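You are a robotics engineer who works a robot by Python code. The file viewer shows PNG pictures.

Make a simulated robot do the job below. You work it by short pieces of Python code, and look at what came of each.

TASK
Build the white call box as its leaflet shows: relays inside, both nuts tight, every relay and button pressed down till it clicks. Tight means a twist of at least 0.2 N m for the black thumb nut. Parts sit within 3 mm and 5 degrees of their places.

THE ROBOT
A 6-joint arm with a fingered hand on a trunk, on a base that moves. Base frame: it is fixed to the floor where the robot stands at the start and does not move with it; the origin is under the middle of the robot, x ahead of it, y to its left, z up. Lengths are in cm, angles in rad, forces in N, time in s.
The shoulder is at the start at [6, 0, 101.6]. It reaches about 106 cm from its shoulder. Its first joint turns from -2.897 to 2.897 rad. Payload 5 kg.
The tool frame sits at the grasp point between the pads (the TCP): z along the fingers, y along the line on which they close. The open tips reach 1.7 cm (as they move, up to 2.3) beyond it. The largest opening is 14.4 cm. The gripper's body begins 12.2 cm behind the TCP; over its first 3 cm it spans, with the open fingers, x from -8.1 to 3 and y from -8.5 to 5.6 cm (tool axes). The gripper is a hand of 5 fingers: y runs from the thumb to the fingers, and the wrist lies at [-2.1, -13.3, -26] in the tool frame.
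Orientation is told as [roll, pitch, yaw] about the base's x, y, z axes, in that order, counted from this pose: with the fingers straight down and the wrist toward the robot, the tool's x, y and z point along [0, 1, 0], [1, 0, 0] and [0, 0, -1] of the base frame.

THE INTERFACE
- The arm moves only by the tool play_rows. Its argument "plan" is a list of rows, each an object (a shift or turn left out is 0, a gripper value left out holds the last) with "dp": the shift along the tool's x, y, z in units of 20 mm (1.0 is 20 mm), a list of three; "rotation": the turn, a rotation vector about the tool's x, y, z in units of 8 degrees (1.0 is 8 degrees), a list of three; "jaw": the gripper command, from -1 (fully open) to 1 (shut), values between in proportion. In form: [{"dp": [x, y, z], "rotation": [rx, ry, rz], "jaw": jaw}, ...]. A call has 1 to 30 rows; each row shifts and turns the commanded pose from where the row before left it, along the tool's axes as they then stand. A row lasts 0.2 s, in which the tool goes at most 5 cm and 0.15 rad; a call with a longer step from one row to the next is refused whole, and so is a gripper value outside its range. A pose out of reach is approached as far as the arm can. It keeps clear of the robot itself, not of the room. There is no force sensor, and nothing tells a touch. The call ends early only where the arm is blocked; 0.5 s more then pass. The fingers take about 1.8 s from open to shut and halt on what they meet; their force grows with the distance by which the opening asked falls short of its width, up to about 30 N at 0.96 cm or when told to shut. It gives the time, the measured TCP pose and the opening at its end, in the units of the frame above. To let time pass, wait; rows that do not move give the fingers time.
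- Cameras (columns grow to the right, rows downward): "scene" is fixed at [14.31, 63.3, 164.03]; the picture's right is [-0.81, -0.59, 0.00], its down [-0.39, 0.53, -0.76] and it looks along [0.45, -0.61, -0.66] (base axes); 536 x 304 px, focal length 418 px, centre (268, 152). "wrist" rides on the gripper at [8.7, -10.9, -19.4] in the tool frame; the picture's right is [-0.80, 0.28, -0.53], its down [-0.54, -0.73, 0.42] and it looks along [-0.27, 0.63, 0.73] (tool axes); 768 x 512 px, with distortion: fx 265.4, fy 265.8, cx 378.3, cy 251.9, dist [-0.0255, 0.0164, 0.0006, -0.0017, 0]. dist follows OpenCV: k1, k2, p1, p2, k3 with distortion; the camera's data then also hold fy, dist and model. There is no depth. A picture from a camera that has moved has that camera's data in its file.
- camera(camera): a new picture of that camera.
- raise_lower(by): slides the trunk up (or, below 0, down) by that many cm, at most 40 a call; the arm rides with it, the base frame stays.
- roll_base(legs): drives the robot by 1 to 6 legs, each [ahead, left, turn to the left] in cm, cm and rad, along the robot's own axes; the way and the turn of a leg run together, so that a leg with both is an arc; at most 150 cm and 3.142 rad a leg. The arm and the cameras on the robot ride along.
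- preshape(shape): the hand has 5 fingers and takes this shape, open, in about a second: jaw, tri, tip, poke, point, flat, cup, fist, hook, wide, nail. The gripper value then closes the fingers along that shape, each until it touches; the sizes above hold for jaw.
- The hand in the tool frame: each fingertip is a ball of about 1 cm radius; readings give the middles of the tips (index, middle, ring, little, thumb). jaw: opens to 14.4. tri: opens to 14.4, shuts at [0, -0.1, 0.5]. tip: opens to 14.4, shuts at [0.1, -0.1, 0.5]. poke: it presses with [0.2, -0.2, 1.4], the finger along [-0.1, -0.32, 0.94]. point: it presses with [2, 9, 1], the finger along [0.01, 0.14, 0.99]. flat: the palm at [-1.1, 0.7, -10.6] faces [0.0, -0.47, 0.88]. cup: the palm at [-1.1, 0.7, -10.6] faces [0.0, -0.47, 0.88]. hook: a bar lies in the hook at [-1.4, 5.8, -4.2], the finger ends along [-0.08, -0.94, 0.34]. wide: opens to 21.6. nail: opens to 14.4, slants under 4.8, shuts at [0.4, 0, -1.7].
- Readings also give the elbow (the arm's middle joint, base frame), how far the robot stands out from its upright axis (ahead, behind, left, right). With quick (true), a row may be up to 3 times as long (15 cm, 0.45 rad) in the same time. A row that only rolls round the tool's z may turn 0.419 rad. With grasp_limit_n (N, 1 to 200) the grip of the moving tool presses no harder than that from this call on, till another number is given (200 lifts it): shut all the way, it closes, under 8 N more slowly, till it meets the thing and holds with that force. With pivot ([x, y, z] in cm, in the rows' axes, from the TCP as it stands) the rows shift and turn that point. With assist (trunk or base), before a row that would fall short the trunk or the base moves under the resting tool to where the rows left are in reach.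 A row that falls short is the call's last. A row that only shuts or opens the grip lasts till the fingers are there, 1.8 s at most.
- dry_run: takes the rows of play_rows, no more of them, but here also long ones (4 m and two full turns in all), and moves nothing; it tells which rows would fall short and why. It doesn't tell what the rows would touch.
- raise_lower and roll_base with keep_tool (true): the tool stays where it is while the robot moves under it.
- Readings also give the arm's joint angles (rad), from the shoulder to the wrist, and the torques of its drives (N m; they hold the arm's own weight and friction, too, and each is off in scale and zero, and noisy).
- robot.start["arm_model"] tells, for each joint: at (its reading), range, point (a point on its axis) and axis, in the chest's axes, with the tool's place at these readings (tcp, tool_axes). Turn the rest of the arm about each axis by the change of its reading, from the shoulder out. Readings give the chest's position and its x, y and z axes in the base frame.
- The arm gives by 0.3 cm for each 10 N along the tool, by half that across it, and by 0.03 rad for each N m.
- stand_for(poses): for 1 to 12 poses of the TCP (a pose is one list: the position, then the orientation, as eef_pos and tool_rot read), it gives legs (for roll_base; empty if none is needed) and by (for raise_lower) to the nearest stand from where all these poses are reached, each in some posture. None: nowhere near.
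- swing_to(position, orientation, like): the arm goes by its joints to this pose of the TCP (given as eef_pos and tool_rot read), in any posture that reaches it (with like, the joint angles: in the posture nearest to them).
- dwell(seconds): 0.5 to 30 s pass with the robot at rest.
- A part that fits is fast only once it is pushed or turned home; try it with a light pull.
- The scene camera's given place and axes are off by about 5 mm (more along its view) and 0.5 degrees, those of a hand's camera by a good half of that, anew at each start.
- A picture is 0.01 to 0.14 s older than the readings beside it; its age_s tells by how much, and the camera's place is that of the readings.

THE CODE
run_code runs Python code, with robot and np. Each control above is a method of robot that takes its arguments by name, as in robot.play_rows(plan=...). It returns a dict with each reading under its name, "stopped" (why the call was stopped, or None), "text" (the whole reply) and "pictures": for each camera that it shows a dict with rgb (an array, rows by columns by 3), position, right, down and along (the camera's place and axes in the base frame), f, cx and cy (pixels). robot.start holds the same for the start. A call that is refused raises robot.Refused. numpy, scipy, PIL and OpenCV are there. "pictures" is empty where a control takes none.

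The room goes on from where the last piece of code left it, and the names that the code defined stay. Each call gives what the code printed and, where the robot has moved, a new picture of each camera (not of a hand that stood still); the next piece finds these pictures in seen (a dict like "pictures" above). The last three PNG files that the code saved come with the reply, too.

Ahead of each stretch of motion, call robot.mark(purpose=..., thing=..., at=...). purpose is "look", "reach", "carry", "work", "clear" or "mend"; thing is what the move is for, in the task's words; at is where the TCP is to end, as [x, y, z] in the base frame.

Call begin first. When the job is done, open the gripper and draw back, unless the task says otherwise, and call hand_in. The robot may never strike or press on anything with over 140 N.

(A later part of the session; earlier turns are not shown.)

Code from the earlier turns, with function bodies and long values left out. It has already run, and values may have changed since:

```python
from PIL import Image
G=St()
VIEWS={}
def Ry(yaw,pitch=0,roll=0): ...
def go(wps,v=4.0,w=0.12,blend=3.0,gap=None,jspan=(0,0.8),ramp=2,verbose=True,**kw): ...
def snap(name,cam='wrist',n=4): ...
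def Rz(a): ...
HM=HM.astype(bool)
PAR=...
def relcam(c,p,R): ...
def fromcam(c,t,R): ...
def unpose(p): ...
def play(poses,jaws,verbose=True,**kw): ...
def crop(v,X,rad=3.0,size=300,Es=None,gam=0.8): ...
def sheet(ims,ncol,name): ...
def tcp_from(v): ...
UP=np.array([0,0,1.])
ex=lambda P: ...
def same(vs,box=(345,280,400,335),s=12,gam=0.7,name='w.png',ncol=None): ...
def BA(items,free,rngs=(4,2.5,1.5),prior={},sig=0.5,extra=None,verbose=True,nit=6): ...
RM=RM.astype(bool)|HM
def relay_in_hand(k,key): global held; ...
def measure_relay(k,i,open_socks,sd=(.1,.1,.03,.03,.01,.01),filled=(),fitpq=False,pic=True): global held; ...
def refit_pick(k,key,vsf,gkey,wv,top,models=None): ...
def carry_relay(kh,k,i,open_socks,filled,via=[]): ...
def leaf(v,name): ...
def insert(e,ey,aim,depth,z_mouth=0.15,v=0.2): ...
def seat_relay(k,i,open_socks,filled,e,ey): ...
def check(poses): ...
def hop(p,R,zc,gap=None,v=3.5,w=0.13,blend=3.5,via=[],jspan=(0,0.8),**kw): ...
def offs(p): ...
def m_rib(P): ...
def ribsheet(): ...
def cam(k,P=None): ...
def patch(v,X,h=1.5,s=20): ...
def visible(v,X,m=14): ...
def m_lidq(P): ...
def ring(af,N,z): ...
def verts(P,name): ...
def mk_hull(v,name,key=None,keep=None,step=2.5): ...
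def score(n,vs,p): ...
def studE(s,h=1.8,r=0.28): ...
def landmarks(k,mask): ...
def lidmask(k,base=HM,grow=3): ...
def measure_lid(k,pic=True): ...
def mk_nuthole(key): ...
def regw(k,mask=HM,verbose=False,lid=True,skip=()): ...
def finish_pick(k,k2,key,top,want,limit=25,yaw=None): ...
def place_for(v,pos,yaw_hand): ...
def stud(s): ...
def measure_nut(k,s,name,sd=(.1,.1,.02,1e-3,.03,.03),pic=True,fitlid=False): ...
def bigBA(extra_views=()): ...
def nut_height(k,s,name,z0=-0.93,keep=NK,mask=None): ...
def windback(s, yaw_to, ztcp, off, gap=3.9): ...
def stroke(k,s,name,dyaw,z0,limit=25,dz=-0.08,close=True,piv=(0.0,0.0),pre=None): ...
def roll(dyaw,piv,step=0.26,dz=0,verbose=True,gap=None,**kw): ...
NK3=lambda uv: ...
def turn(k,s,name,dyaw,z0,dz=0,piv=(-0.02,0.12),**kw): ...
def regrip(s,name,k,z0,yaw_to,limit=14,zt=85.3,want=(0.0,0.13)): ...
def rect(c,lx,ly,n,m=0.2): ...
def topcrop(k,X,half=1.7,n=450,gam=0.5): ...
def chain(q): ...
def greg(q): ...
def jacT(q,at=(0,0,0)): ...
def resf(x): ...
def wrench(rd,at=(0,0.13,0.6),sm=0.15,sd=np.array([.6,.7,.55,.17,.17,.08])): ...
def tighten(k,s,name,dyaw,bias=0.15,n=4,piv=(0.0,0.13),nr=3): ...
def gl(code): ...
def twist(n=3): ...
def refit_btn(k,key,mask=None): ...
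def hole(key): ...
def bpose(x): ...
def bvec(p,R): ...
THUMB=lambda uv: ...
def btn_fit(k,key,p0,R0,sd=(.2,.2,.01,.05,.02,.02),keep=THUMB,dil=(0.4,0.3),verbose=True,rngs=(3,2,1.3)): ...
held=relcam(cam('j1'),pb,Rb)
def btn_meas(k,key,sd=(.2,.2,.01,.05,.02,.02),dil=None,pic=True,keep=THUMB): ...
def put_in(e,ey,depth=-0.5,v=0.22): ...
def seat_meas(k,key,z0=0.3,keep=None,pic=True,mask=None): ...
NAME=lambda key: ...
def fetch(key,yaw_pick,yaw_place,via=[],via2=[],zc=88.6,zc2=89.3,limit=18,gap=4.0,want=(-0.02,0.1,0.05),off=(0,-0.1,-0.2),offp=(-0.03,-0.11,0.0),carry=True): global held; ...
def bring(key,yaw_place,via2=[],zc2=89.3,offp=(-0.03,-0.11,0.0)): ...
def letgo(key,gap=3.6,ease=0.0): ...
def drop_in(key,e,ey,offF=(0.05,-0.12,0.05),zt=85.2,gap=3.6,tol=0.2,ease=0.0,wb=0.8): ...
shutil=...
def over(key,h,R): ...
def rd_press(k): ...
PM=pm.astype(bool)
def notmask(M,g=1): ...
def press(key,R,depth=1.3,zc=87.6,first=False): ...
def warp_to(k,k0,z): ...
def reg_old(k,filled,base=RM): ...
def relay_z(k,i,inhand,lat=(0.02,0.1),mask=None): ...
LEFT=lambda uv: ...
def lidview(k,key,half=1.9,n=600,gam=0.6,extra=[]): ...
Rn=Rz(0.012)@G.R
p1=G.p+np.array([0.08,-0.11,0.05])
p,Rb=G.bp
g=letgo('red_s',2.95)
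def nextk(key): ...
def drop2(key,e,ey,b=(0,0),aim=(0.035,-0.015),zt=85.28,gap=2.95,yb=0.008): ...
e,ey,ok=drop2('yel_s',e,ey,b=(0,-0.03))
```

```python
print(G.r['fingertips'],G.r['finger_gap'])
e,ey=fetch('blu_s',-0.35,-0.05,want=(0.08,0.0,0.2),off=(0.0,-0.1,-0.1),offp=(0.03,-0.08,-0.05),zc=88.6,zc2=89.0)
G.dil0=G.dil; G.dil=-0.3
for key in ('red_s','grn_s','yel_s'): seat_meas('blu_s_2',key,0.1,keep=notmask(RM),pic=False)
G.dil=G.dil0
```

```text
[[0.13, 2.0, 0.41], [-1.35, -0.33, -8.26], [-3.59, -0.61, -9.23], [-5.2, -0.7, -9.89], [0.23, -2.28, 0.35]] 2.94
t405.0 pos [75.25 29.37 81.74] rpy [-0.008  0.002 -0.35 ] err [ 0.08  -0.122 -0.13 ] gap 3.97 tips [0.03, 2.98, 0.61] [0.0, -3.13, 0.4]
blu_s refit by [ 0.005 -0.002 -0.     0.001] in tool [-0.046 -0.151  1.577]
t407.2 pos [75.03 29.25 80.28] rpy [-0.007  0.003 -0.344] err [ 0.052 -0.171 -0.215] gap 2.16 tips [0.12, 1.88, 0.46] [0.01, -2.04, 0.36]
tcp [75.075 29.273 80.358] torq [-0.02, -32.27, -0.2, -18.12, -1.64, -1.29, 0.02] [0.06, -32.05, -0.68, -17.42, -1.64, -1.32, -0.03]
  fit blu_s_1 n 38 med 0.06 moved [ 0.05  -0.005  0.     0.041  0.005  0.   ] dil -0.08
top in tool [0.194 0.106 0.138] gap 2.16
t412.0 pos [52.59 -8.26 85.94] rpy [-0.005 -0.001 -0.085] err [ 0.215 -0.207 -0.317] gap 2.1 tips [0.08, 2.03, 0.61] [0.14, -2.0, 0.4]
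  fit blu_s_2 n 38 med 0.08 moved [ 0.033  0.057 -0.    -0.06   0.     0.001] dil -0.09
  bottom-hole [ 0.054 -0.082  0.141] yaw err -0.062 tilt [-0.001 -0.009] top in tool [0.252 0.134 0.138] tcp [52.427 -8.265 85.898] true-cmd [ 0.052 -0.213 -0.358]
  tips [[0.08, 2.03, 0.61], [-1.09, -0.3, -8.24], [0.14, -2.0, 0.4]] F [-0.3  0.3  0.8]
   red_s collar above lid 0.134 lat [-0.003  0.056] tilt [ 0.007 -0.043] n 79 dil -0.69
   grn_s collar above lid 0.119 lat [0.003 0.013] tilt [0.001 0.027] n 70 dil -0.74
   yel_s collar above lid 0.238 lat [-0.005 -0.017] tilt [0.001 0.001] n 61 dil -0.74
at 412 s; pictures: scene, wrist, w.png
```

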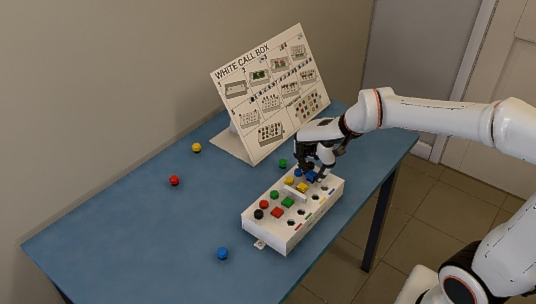

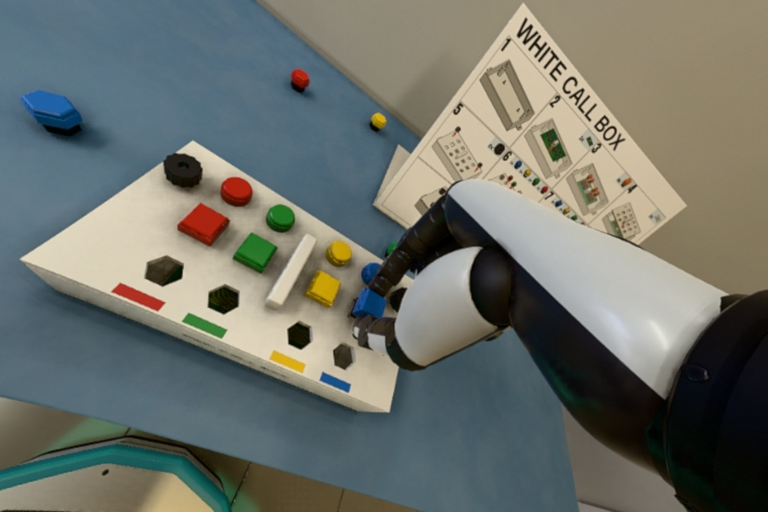

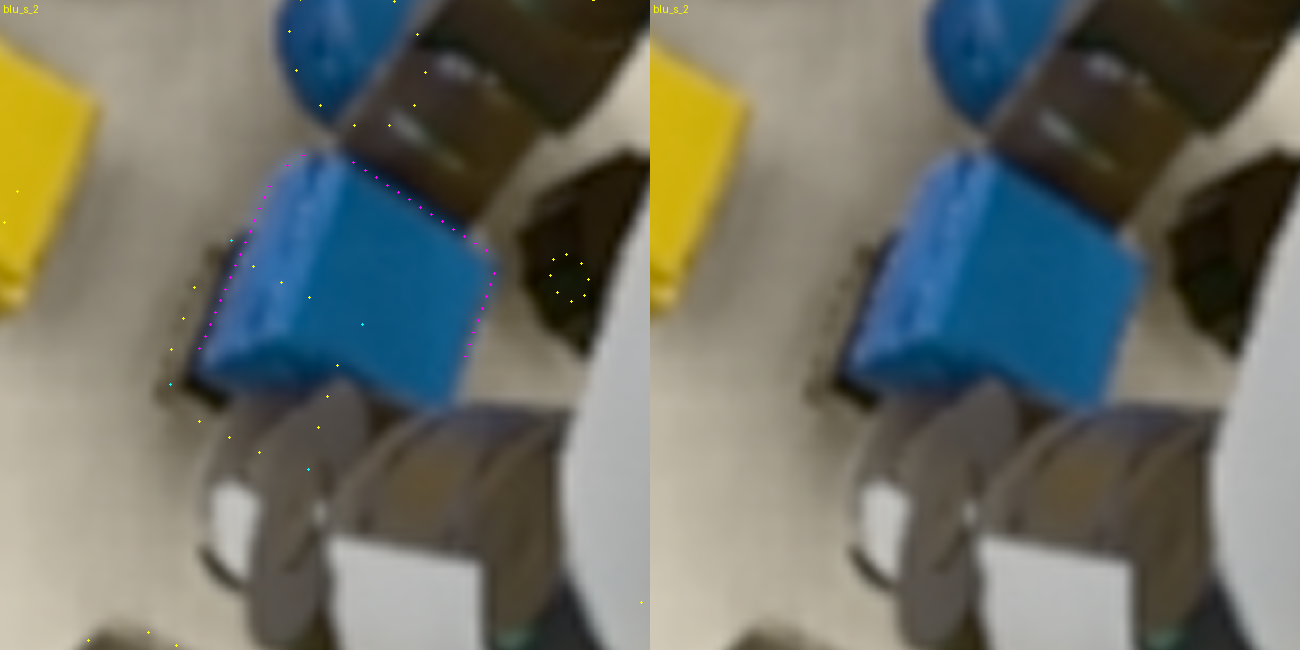

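```python
e,ey,ok=drop2('blu_s',e,ey,b=(0.04,0.05),aim=(0.03,0.0),gap=3.0)
print(G.r['fingertips'])
```

```text
t412.8 pos [52.54 -8.24 85.94] rpy [-0.005  0.    -0.016] err [ 0.211 -0.209 -0.095] gap 2.1 tips [0.08, 2.03, 0.61] [0.14, -2.0, 0.4]
  fit blu_s_3 n 38 med 0.08 moved [ 0.021  0.056 -0.    -0.069  0.005  0.004] dil -0.11
  bottom-hole [0.028 0.021 0.143] yaw err -0.000 tilt [ 0.002 -0.013] top in tool [0.245 0.129 0.138] tcp [52.432 -8.177 85.899] true-cmd [ 0.103 -0.146 -0.136]
  tips [[0.08, 2.03, 0.61], [-1.09, -0.3, -8.24], [0.14, -2.0, 0.4]] F [0.5 0.8 0.6]
  fit blu_s_4 n 39 med 0.08 moved [ 0.078  0.078 -0.    -0.088  0.008  0.003] dil -0.15
  bottom-hole [ 0.036  0.    -0.379] yaw err -0.012 tilt [ 0.003 -0.017] top in tool [0.266 0.186 0.139] tcp [52.386 -8.229 85.378] true-cmd [ 0.055 -0.177 -0.038]
  tips [[0.08, 2.03, 0.61], [-1.09, -0.3, -8.24], [0.07, -2.0, 0.45]] F [ 0.2 -2.3  0.7]
   blu_s collar above lid 0.082 lat [-0.01  -0.024] tilt [-0.001 -0.001] n 49 dil -0.41
[[0.12, 2.41, 0.49], [-1.09, -0.3, -8.24], [-3.59, -0.59, -9.3], [-5.23, -0.78, -9.98], [0.19, -2.35, 0.42]]
at 415 s; pictures: scene, wrist, w.png
```

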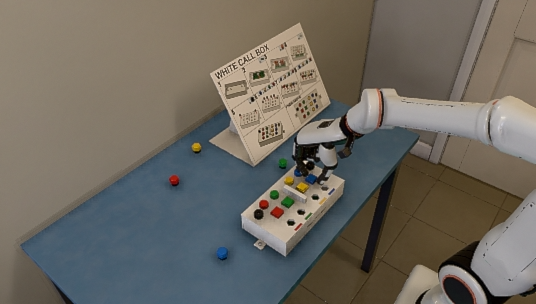

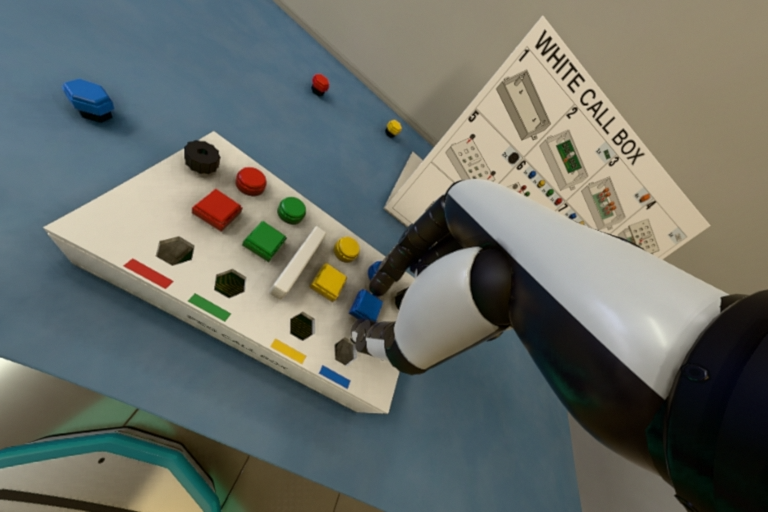

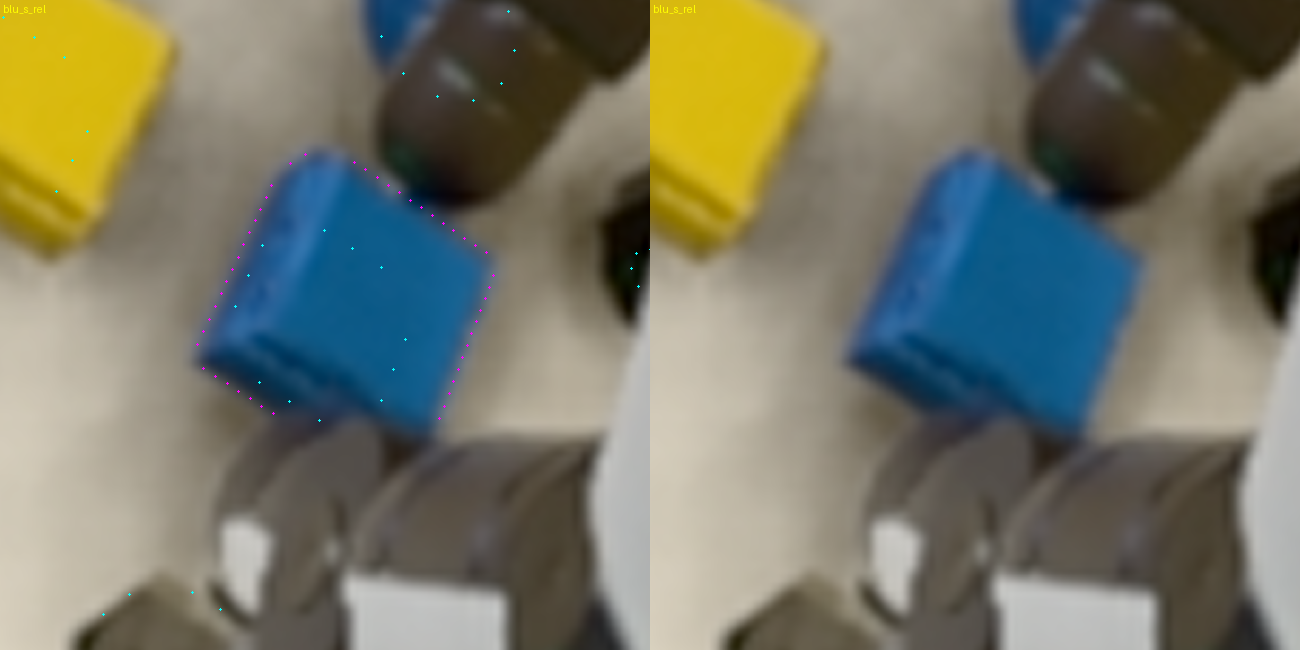

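```python
R=Ry(-0.05); G.off=np.array([0.1,-0.1,0.0]); G.dil=-0.3
pre={}
for key in ('red_s','grn_s','yel_s'): pre[key]=seat_meas('blu_s_rel',key,0.1,keep=notmask(HM),pic=False)
robot.mark(purpose='reach',thing='blue square button',at=over('blu_s',0,R).tolist())
go([(np.r_[G.p[:2],87.0],G.R),(over('blu_s',2.2,R),R)],v=2.0,ramp=1,verbose=False)
G.r=robot.preshape(shape='poke'); G.jaw=-1
G.r=robot.dwell(seconds=0.5); print(G.r['fingertips'])
for key,first,zc in (('blu_s',True,87.6),('yel_s',False,87.6),('grn_s',False,88.1),('red_s',False,87.6)):
    F=press(key,R,depth=1.25,zc=zc,first=first); k=key+'_p'; snap(k,n=5); regw(k,PM)
    seat_meas(k,key,0.1,keep=LEFT)
    if F<15: break
for key in ('blu_s','yel_s','blu_r'): seat_meas(k,key,0.1,keep=notmask(PM),pic=False)
```

```text
red_s collar above lid 0.132 lat [-0.001  0.023] tilt [0.002 0.001] n 68 dil -0.60
   grn_s collar above lid 0.105 lat [0.002 0.025] tilt [-0.001  0.01 ] n 68 dil -0.64
   yel_s collar above lid 0.219 lat [-0.001 -0.007] tilt [ 0.002 -0.006] n 58 dil -0.71
[[0.47, -0.19, 0.46], [-1.2, -0.51, -6.72], [-3.52, -1.08, -7.91], [-5.32, -1.18, -8.83], [0.92, -0.56, -5.75]]
blu_s_p cmd z 84.87 tcp z 86.10 meas 86.33 tip [ 0.42 -0.36  0.36] ball centre over lid 2.69 F [-0.8 -4.6 26.4]
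   finger off centre [-0.16  0.06]
   blu_s collar above lid 0.019 lat [-0.004 -0.01 ] tilt [-0.001  0.001] n 30 dil -0.53
yel_s_p cmd z 84.87 tcp z 86.09 meas 86.10 tip [ 0.42 -0.36  0.36] ball centre over lid 2.68 F [ 0.2 -1.9 24.8]
   finger off centre [-0.28  0.21]
   yel_s collar above lid 0.237 lat [-0.016 -0.01 ] tilt [-0.    -0.001] n 27 dil 0.02
grn_s_p cmd z 84.87 tcp z 86.08 meas 86.16 tip [ 0.42 -0.36  0.36] ball centre over lid 2.66 F [ 3.  -3.2 27. ]
   finger off centre [-0.01  0.05]
   grn_s collar above lid 0.082 lat [ 0.002 -0.004] tilt [-0.002  0.002] n 30 dil -0.81
red_s_p cmd z 84.87 tcp z 86.11 meas 86.10 tip [ 0.42 -0.36  0.36] ball centre over lid 2.69 F [ 0.6 -4.  28. ]
   finger off centre [0.1  0.11]
   red_s collar above lid 0.062 lat [0.024 0.022] tilt [-0.  0.] n 28 dil -0.58
   blu_s collar above lid 0.006 lat [-0.001  0.001] tilt [-0.002 -0.005] n 37 dil -0.66
   yel_s collar above lid 0.100 lat [0. 0.] tilt [0. 0.] n 0 dil -0.30
   blu_r collar above lid 0.100 lat [0. 0.] tilt [0. 0.] n 0 dil -0.30
at 428 s; pictures: scene, wrist, w.png
```

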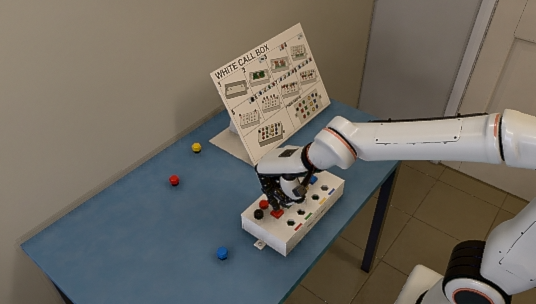

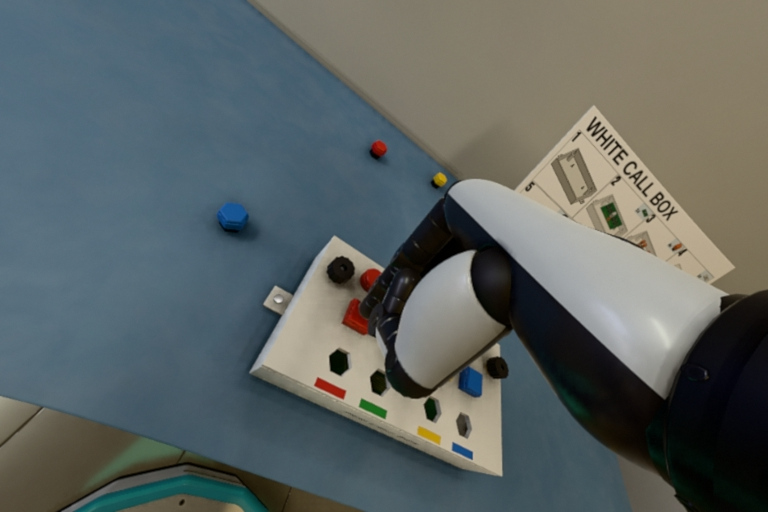

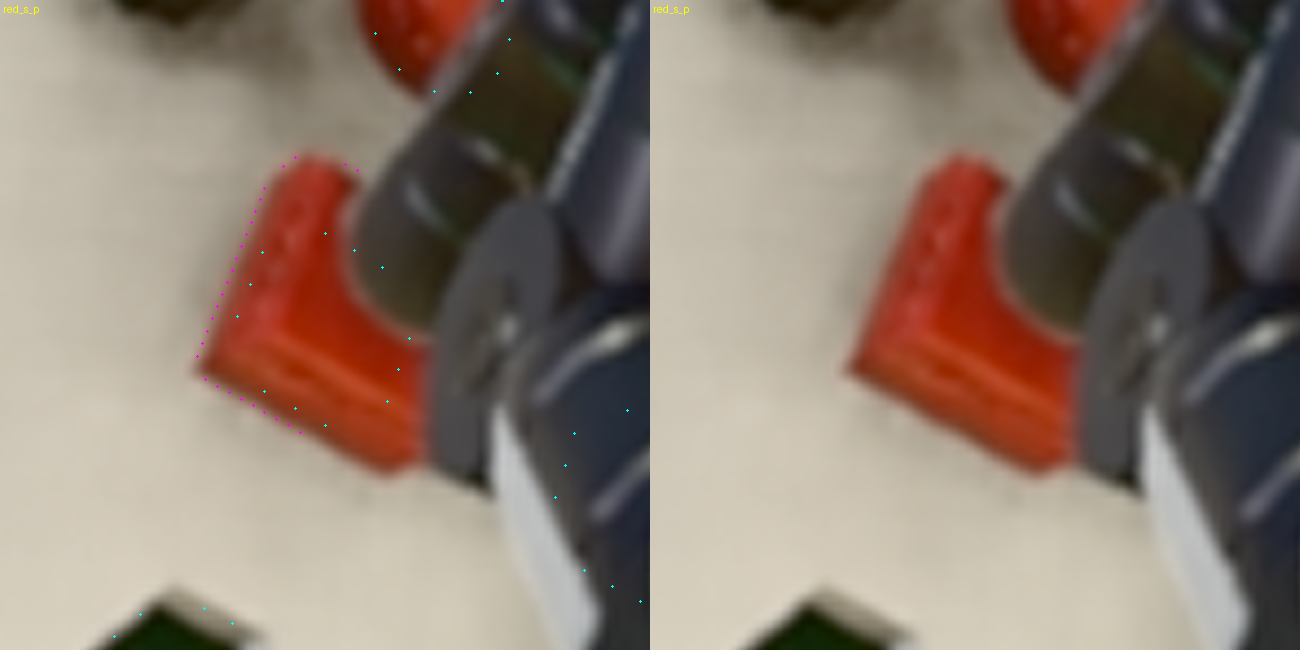

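```python
robot.mark(purpose='reach',thing='blue hexagonal button',at=[58.7,22.0,80.3])
go([(np.r_[G.p[:2],88.6],G.R)],v=1.6,ramp=1,verbose=False)
G.r=robot.preshape(shape='tip'); G.jaw=-1
e,ey=fetch('blu_h',PAR['blu_h'][3]+np.pi/3,1.0,want=(0.08,0.0,0.2),off=(0.0,-0.1,-0.1),offp=(0.05,-0.1,-0.15),zc=88.6,zc2=89.0)
```

```text
t433.1 pos [58.86 21.8  81.87] rpy [-0.002  0.001  0.536] err [ 0.121 -0.271  0.   ] gap 4.18 tips [0.05, 2.9, 0.51] [-0.07, -3.06, 0.35]
blu_h refit by [-0.004 -0.001  0.     0.002] in tool [ 0.163 -0.065  1.431]
t436.2 pos [58.78 21.8  80.48] rpy [-0.002  0.001  0.536] err [ 0.139 -0.306 -0.159] gap 2.12 tips [0.12, 1.83, 0.49] [0.0, -2.16, 0.35]
tcp [58.722 21.963 80.464] torq [0.54, -20.08, 0.48, -16.52, 0.6, -1.73, -0.06] [-0.12, -20.09, -0.19, -16.14, 0.62, -1.69, 0.05]
  fit blu_h_1 n 29 med 0.10 moved [-0.065  0.034  0.    -0.01  -0.023  0.002] dil 0.11
top in tool [ 0.116 -0.014  0.246] gap 2.12
t439.5 pos [48.4  -8.01 86.38] rpy [0.001 0.003 1.012] err [ 0.127 -0.387 -0.084] gap 2.12 tips [0.12, 1.83, 0.49] [0.0, -2.16, 0.35]
  fit blu_h_2 n 28 med 0.12 moved [ 0.025 -0.001 -0.     0.012 -0.078  0.001] dil -0.14
  bottom-hole [ 0.115 -0.28   0.526] yaw err 0.016 tilt [-0.005  0.1  ] top in tool [0.124 0.048 0.25 ] tcp [48.417 -7.848 86.381] true-cmd [ 0.144 -0.225 -0.083]
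  tips [[0.12, 1.83, 0.49], [-1.12, -0.34, -8.29], [0.0, -2.16, 0.35]] F [ 0.  -0.2 -0.6]
at 439 s; pictures: scene, wrist, w.png
```

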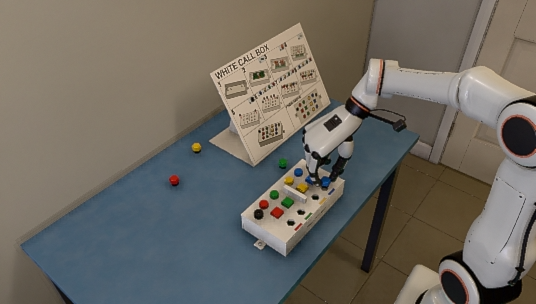

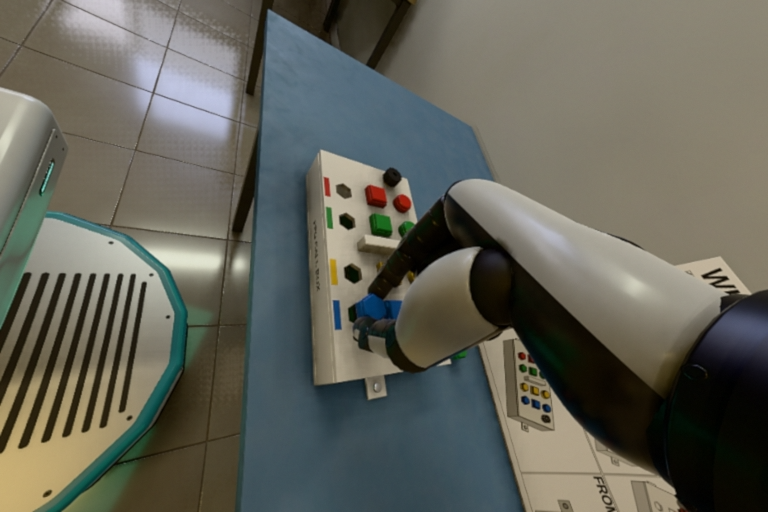

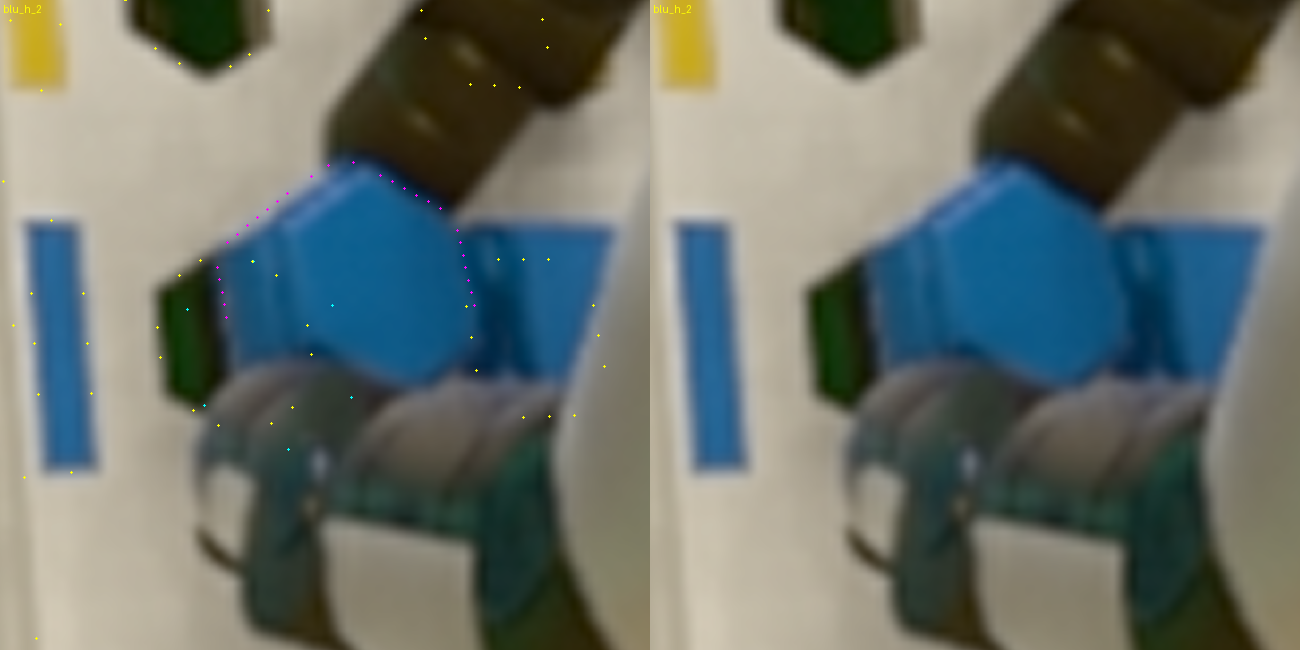

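```python
same(['blu_h_0','blu_h_1','blu_h_2'],box=(345,280,400,335),s=10,name='w2.png',gam=0.7)
ims=[]
pb,Rb=unpose(PAR['blu_h'])
for k,(p,Rr) in (('blu_h_0',(pb,Rb)),('blu_h_1',fromcam(cam('blu_h_1'),*held)),('blu_h_2',fromcam(cam('blu_h_2'),*held))):
    ims.append(crop(k,p+UP,2.5,550,[verts(PAR,'blu_h')@Rr.T+p,ring(1.9,6,0)@Rr.T+p],gam=0.7))
sheet(ims,3,'w.png')
e,ey=btn_meas('blu_h_2','blu_h',sd=(.2,.2,.01,.05,.004,.004),pic=False,keep=lambda uv:(uv[:,1]<312.5)&(uv[:,0]<384))
```

```text
fit blu_h_2 n 24 med 0.20 moved [ 0.027 -0.017 -0.     0.037 -0.002 -0.   ] dil -0.11
  bottom-hole [ 0.119 -0.158  0.517] yaw err 0.041 tilt [-0.006  0.025] top in tool [ 0.085 -0.013  0.246] tcp [48.417 -7.848 86.381] true-cmd [ 0.144 -0.225 -0.083]
  tips [[0.12, 1.83, 0.49], [-1.12, -0.34, -8.29], [0.0, -2.16, 0.35]] F [ 0.  -0.2 -0.6]
at 439 s; pictures: w2.png, w.png
```

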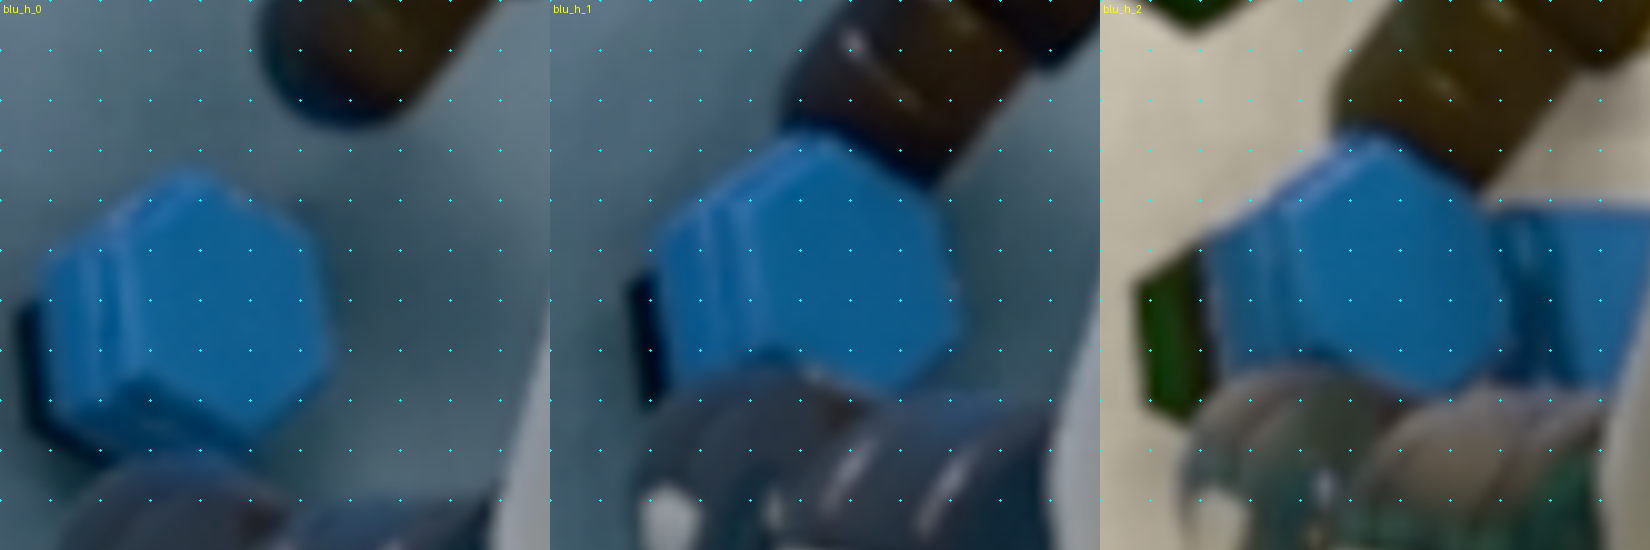

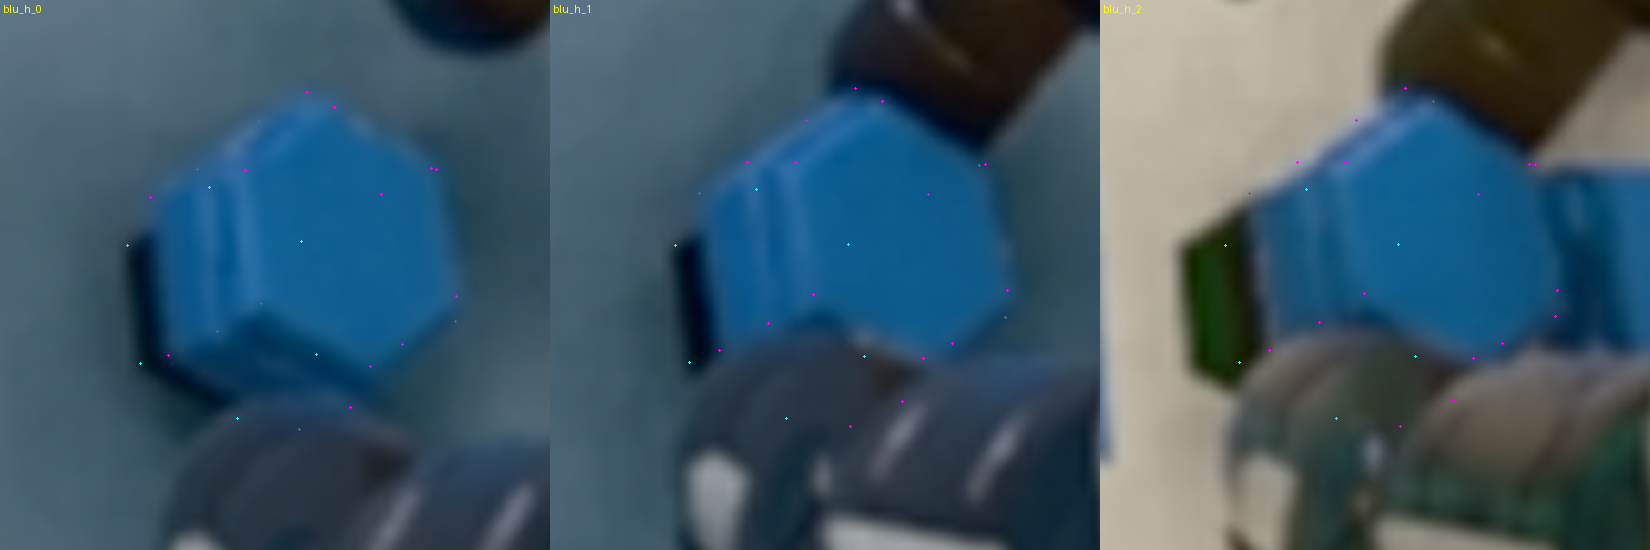

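```python
pb,Rb=unpose(PAR['blu_h'])
pb,Rb=btn_fit('blu_h_1','blu_h',pb,Rb,sd=(.2,.2,.01,.05,.003,.003),dil=(G.dil,0.15)); held=relcam(cam('blu_h_1'),pb,Rb)
_btn_meas=btn_meas; MS={'sd':(.02,.02,.01,.004,.002,.002),'keep':lambda uv:(uv[:,1]<312.5)&(uv[:,0]<384)}
def btn_meas(k,key,**kw):
    a=dict(MS); a.update(kw); return _btn_meas(k,key,**a)
e,ey=btn_meas('blu_h_2','blu_h',pic=False); G.lastk='blu_h_2'
e,ey,ok=drop2('blu_h',e,ey,b=(0,0.02),aim=(0.02,0.0),gap=3.1,yb=0.003)
print(G.r['fingertips'])
```

```text
fit blu_h_1 n 29 med 0.10 moved [-0.068  0.025  0.    -0.013 -0.     0.   ] dil 0.14
  fit blu_h_2 n 24 med 0.29 moved [ 0.018 -0.017  0.001  0.001 -0.001 -0.   ] dil -0.07
  bottom-hole [ 0.096 -0.128  0.518] yaw err 0.002 tilt [0.002 0.003] top in tool [ 0.072 -0.036  0.244] tcp [48.417 -7.848 86.381] true-cmd [ 0.144 -0.225 -0.083]
  tips [[0.12, 1.83, 0.49], [-1.12, -0.34, -8.29], [0.0, -2.16, 0.35]] F [ 0.  -0.2 -0.6]
t440.3 pos [48.3  -7.82 85.68] rpy [0.001 0.004 1.012] err [ 0.103 -0.305 -0.186] gap 2.12 tips [0.12, 1.83, 0.49] [0.08, -2.23, 0.4]
  fit blu_h_3 n 24 med 0.23 moved [ 0.026 -0.014  0.002  0.001 -0.001 -0.   ] dil -0.09
  bottom-hole [ 0.068 -0.032 -0.159] yaw err 0.002 tilt [0.003 0.003] top in tool [ 0.068 -0.029  0.244] tcp [48.382 -7.755 85.703] true-cmd [ 0.185 -0.24  -0.162]
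  tips [[0.12, 1.83, 0.49], [-1.12, -0.34, -8.29], [0.08, -2.23, 0.4]] F [-0.3 -0.2  1.4]
  fit blu_h_4 n 24 med 0.20 moved [ 0.012 -0.01   0.001  0.    -0.    -0.   ] dil -0.08
  bottom-hole [ 0.053  0.08  -0.687] yaw err 0.002 tilt [0.003 0.004] top in tool [ 0.081 -0.033  0.245] tcp [48.382 -7.644 85.176] true-cmd [ 0.232 -0.161 -0.266]
  tips [[0.12, 1.83, 0.49], [-1.12, -0.34, -8.29], [0.08, -2.23, 0.4]] F [-0.2  1.5  0.5]
   blu_h collar above lid 0.151 lat [-0.004  0.048] tilt [-0.002  0.005] n 40 dil -0.47
[[0.06, 2.54, 0.6], [-1.21, -0.36, -7.11], [-3.49, -1.04, -8.06], [-5.21, -1.23, -8.9], [0.01, -2.6, 0.44]]
at 443 s; pictures: scene, wrist, w.png
```

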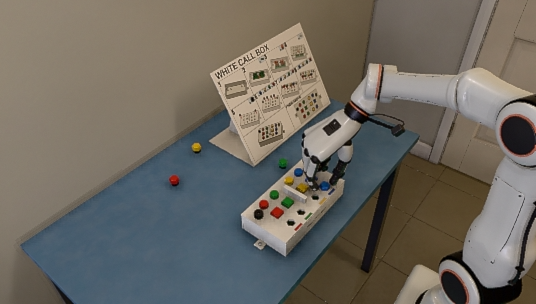

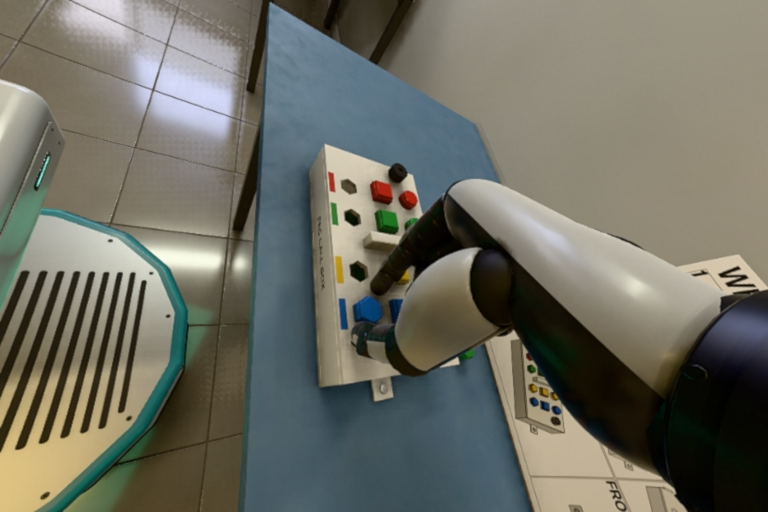

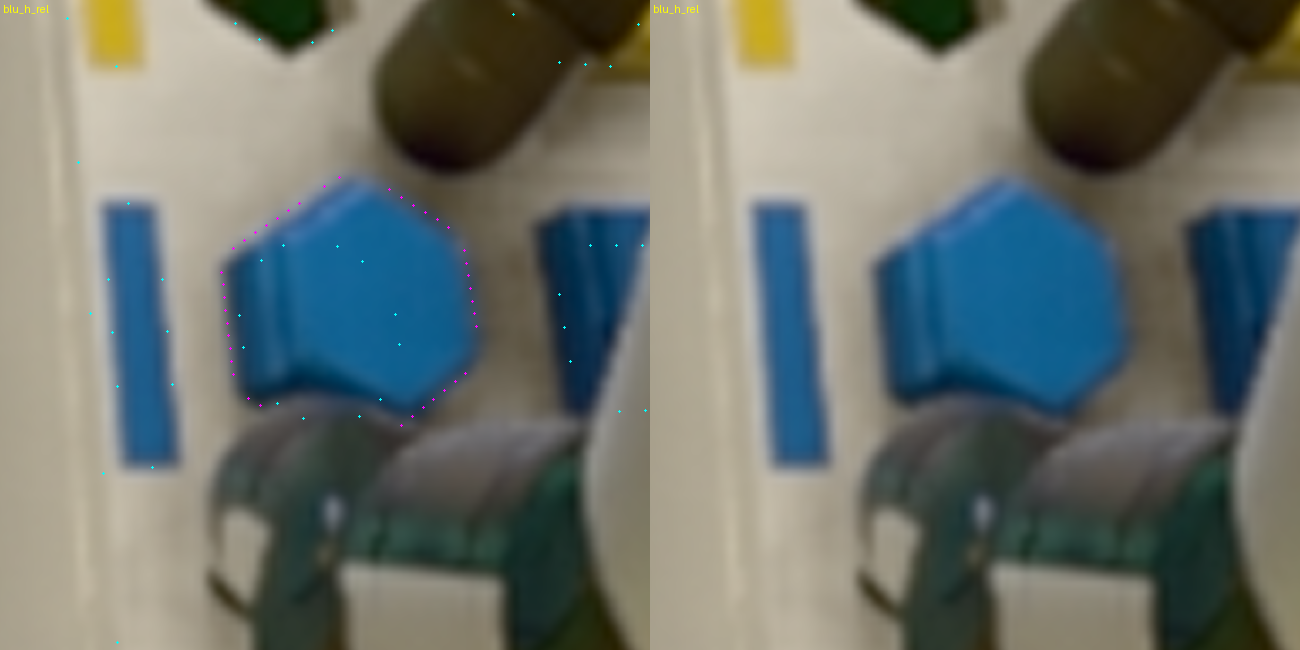

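```python
_btn_fit=btn_fit
def btn_fit(k,key,p0,R0,sd=(.2,.2,.01,.05,.004,.004),**kw): return _btn_fit(k,key,p0,R0,sd=sd,**kw)
MS['sd']=(.08,.08,.01,.02,.004,.004)
e,ey=fetch('red_h',PAR['red_h'][3],1.0,want=(0.08,0.0,0.2),off=(-0.05,-0.1,-0.1),offp=(0.1,-0.15,-0.1),zc=88.4,zc2=89.0)
same(['red_h_1','red_h_2'],box=(345,280,400,335),s=10,name='w2.png',gam=0.7)
Image.fromarray(VIEWS['red_h_0']['rgb']).resize((1536,1024),Image.BICUBIC).save('w3.png')
```

```text
t447.6 pos [86.   11.29 81.51] rpy [-0.004  0.006  0.17 ] err [-0.019 -0.136 -0.36 ] gap 3.79 tips [-0.04, 2.92, 0.62] [0.04, -3.1, 0.32]
red_h refit by [-0.003  0.     0.    -0.005] in tool [-0.053 -0.168  1.162]
t449.8 pos [85.95 11.   80.84] rpy [-0.003  0.     0.152] err [ 0.077 -0.261 -0.069] gap 1.91 tips [0.09, 1.75, 0.58] [0.01, -2.5, 0.37]
tcp [85.78  11.135 80.521] torq [-0.21, -34.5, -0.2, -18.36, 0.16, -2.0, -0.03] [-0.2, -35.33, 0.53, -18.16, 0.19, -2.15, -0.05]
  fit red_h_1 n 28 med 0.06 moved [-0.467 -0.04   0.     0.014  0.    -0.   ] dil 0.18
top in tool [ 0.233 -0.256  0.301] gap 1.91
t453.3 pos [49.27  7.35 86.54] rpy [-0.001  0.002  0.988] err [ 0.092 -0.148  0.071] gap 1.65 tips [0.09, 1.75, 0.58] [0.03, -2.22, 0.46]
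  fit red_h_2 n 28 med 0.16 moved [ 0.031  0.058  0.    -0.009 -0.001 -0.   ] dil -0.09
  bottom-hole [-0.048 -0.001  0.513] yaw err -0.002 tilt [0.002 0.004] top in tool [ 0.24  -0.189  0.3  ] tcp [49.203  7.299 86.431] true-cmd [ 0.024 -0.199 -0.038]
  tips [[0.09, 1.75, 0.58], [-1.17, -0.33, -8.36], [0.03, -2.22, 0.46]] F [-0.  -0.3 -0.2]
at 453 s; pictures: scene, wrist, w.png, w2.png, w3.png
```

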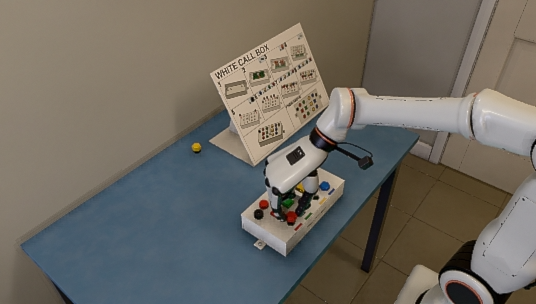

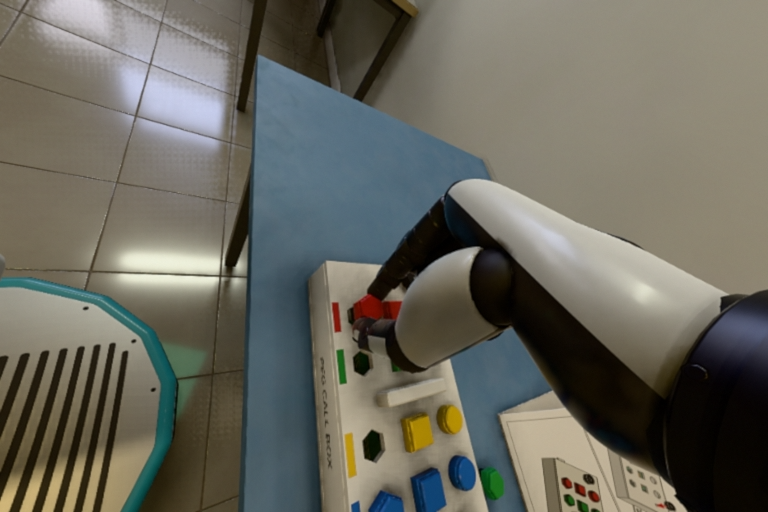

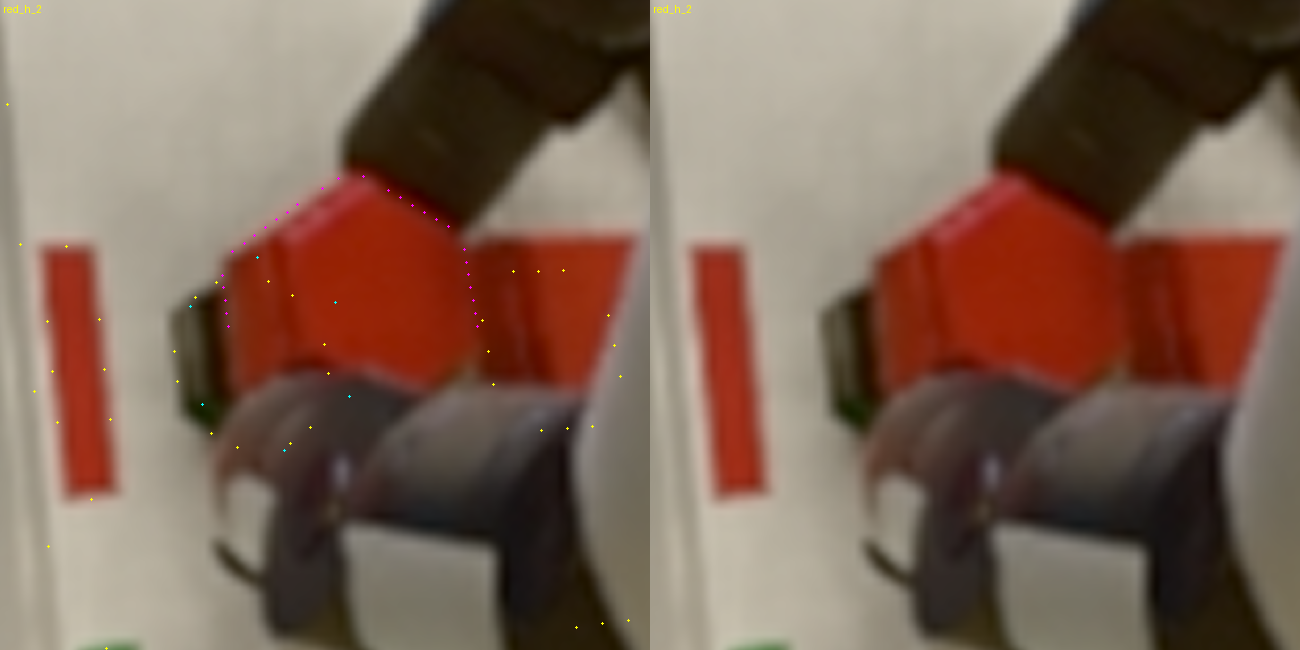

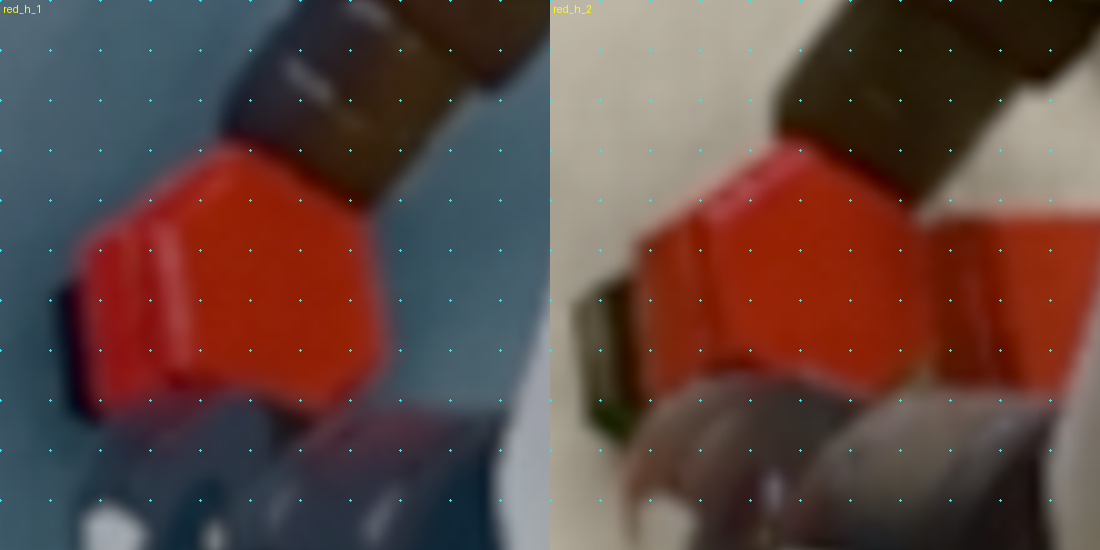

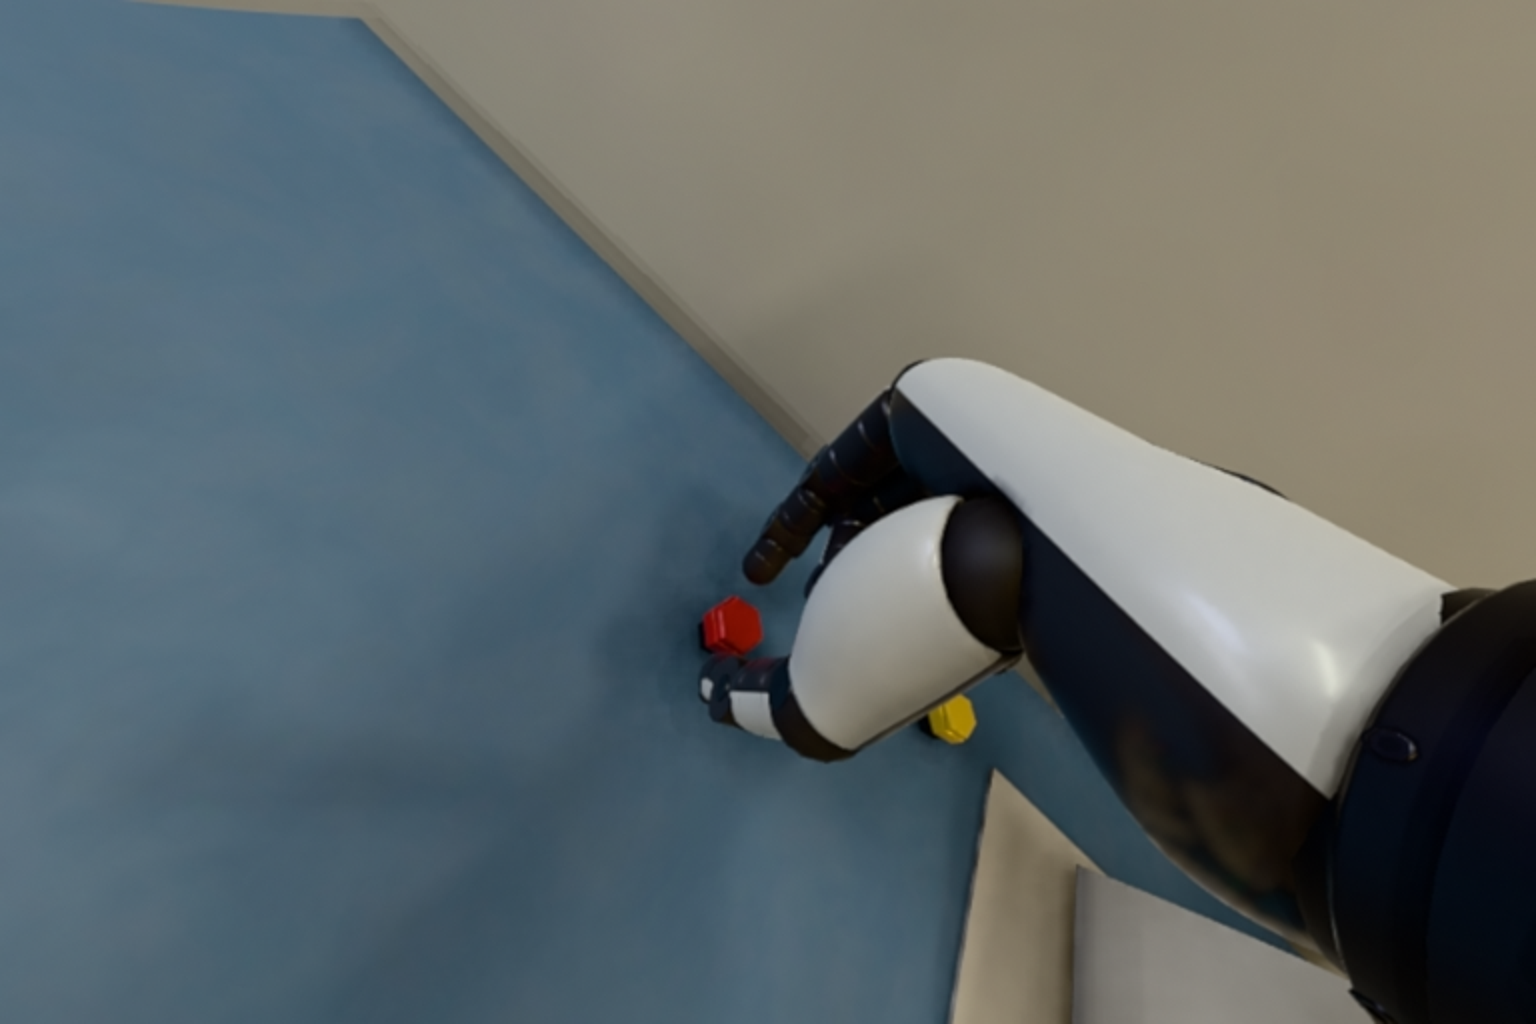

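```python
e,ey,ok=drop2('red_h',e,ey,b=(0.08,0.02),aim=(0.02,0.0),gap=3.1,yb=0.003,zt=85.32)
print(G.r['fingertips'])
```

```text
t454.2 pos [49.16  7.19 85.82] rpy [0.    0.002 0.986] err [-0.006 -0.291 -0.056] gap 1.65 tips [0.09, 1.75, 0.58] [0.03, -2.22, 0.46]
  fit red_h_3 n 28 med 0.19 moved [ 0.024  0.069  0.    -0.014 -0.001 -0.   ] dil -0.17
  bottom-hole [-0.048 -0.053 -0.12 ] yaw err -0.006 tilt [0.002 0.004] top in tool [ 0.252 -0.184  0.3  ] tcp [49.21   7.236 85.798] true-cmd [ 0.043 -0.244 -0.078]
  tips [[0.09, 1.75, 0.58], [-1.17, -0.33, -8.36], [0.03, -2.22, 0.46]] F [-0.   0.1 -0.2]
  fit red_h_4 n 28 med 0.12 moved [-0.007  0.083 -0.    -0.019 -0.    -0.   ] dil -0.12
  bottom-hole [ 0.034 -0.026 -0.544] yaw err -0.003 tilt [0.004 0.003] top in tool [ 0.284 -0.189  0.301] tcp [49.327  7.251 85.374] true-cmd [ 0.092 -0.282 -0.024]
  tips [[0.09, 1.75, 0.58], [-1.17, -0.33, -8.36], [0.04, -2.31, 0.39]] F [-0.6  1.7  0.9]
   red_h collar above lid 0.123 lat [-0.004  0.073] tilt [-0.006  0.009] n 41 dil -0.37
[[0.09, 2.58, 0.6], [-1.18, -0.45, -7.03], [-3.6, -1.0, -7.99], [-5.25, -1.13, -8.98], [0.05, -2.68, 0.37]]
at 457 s; pictures: scene, wrist, w.png
```

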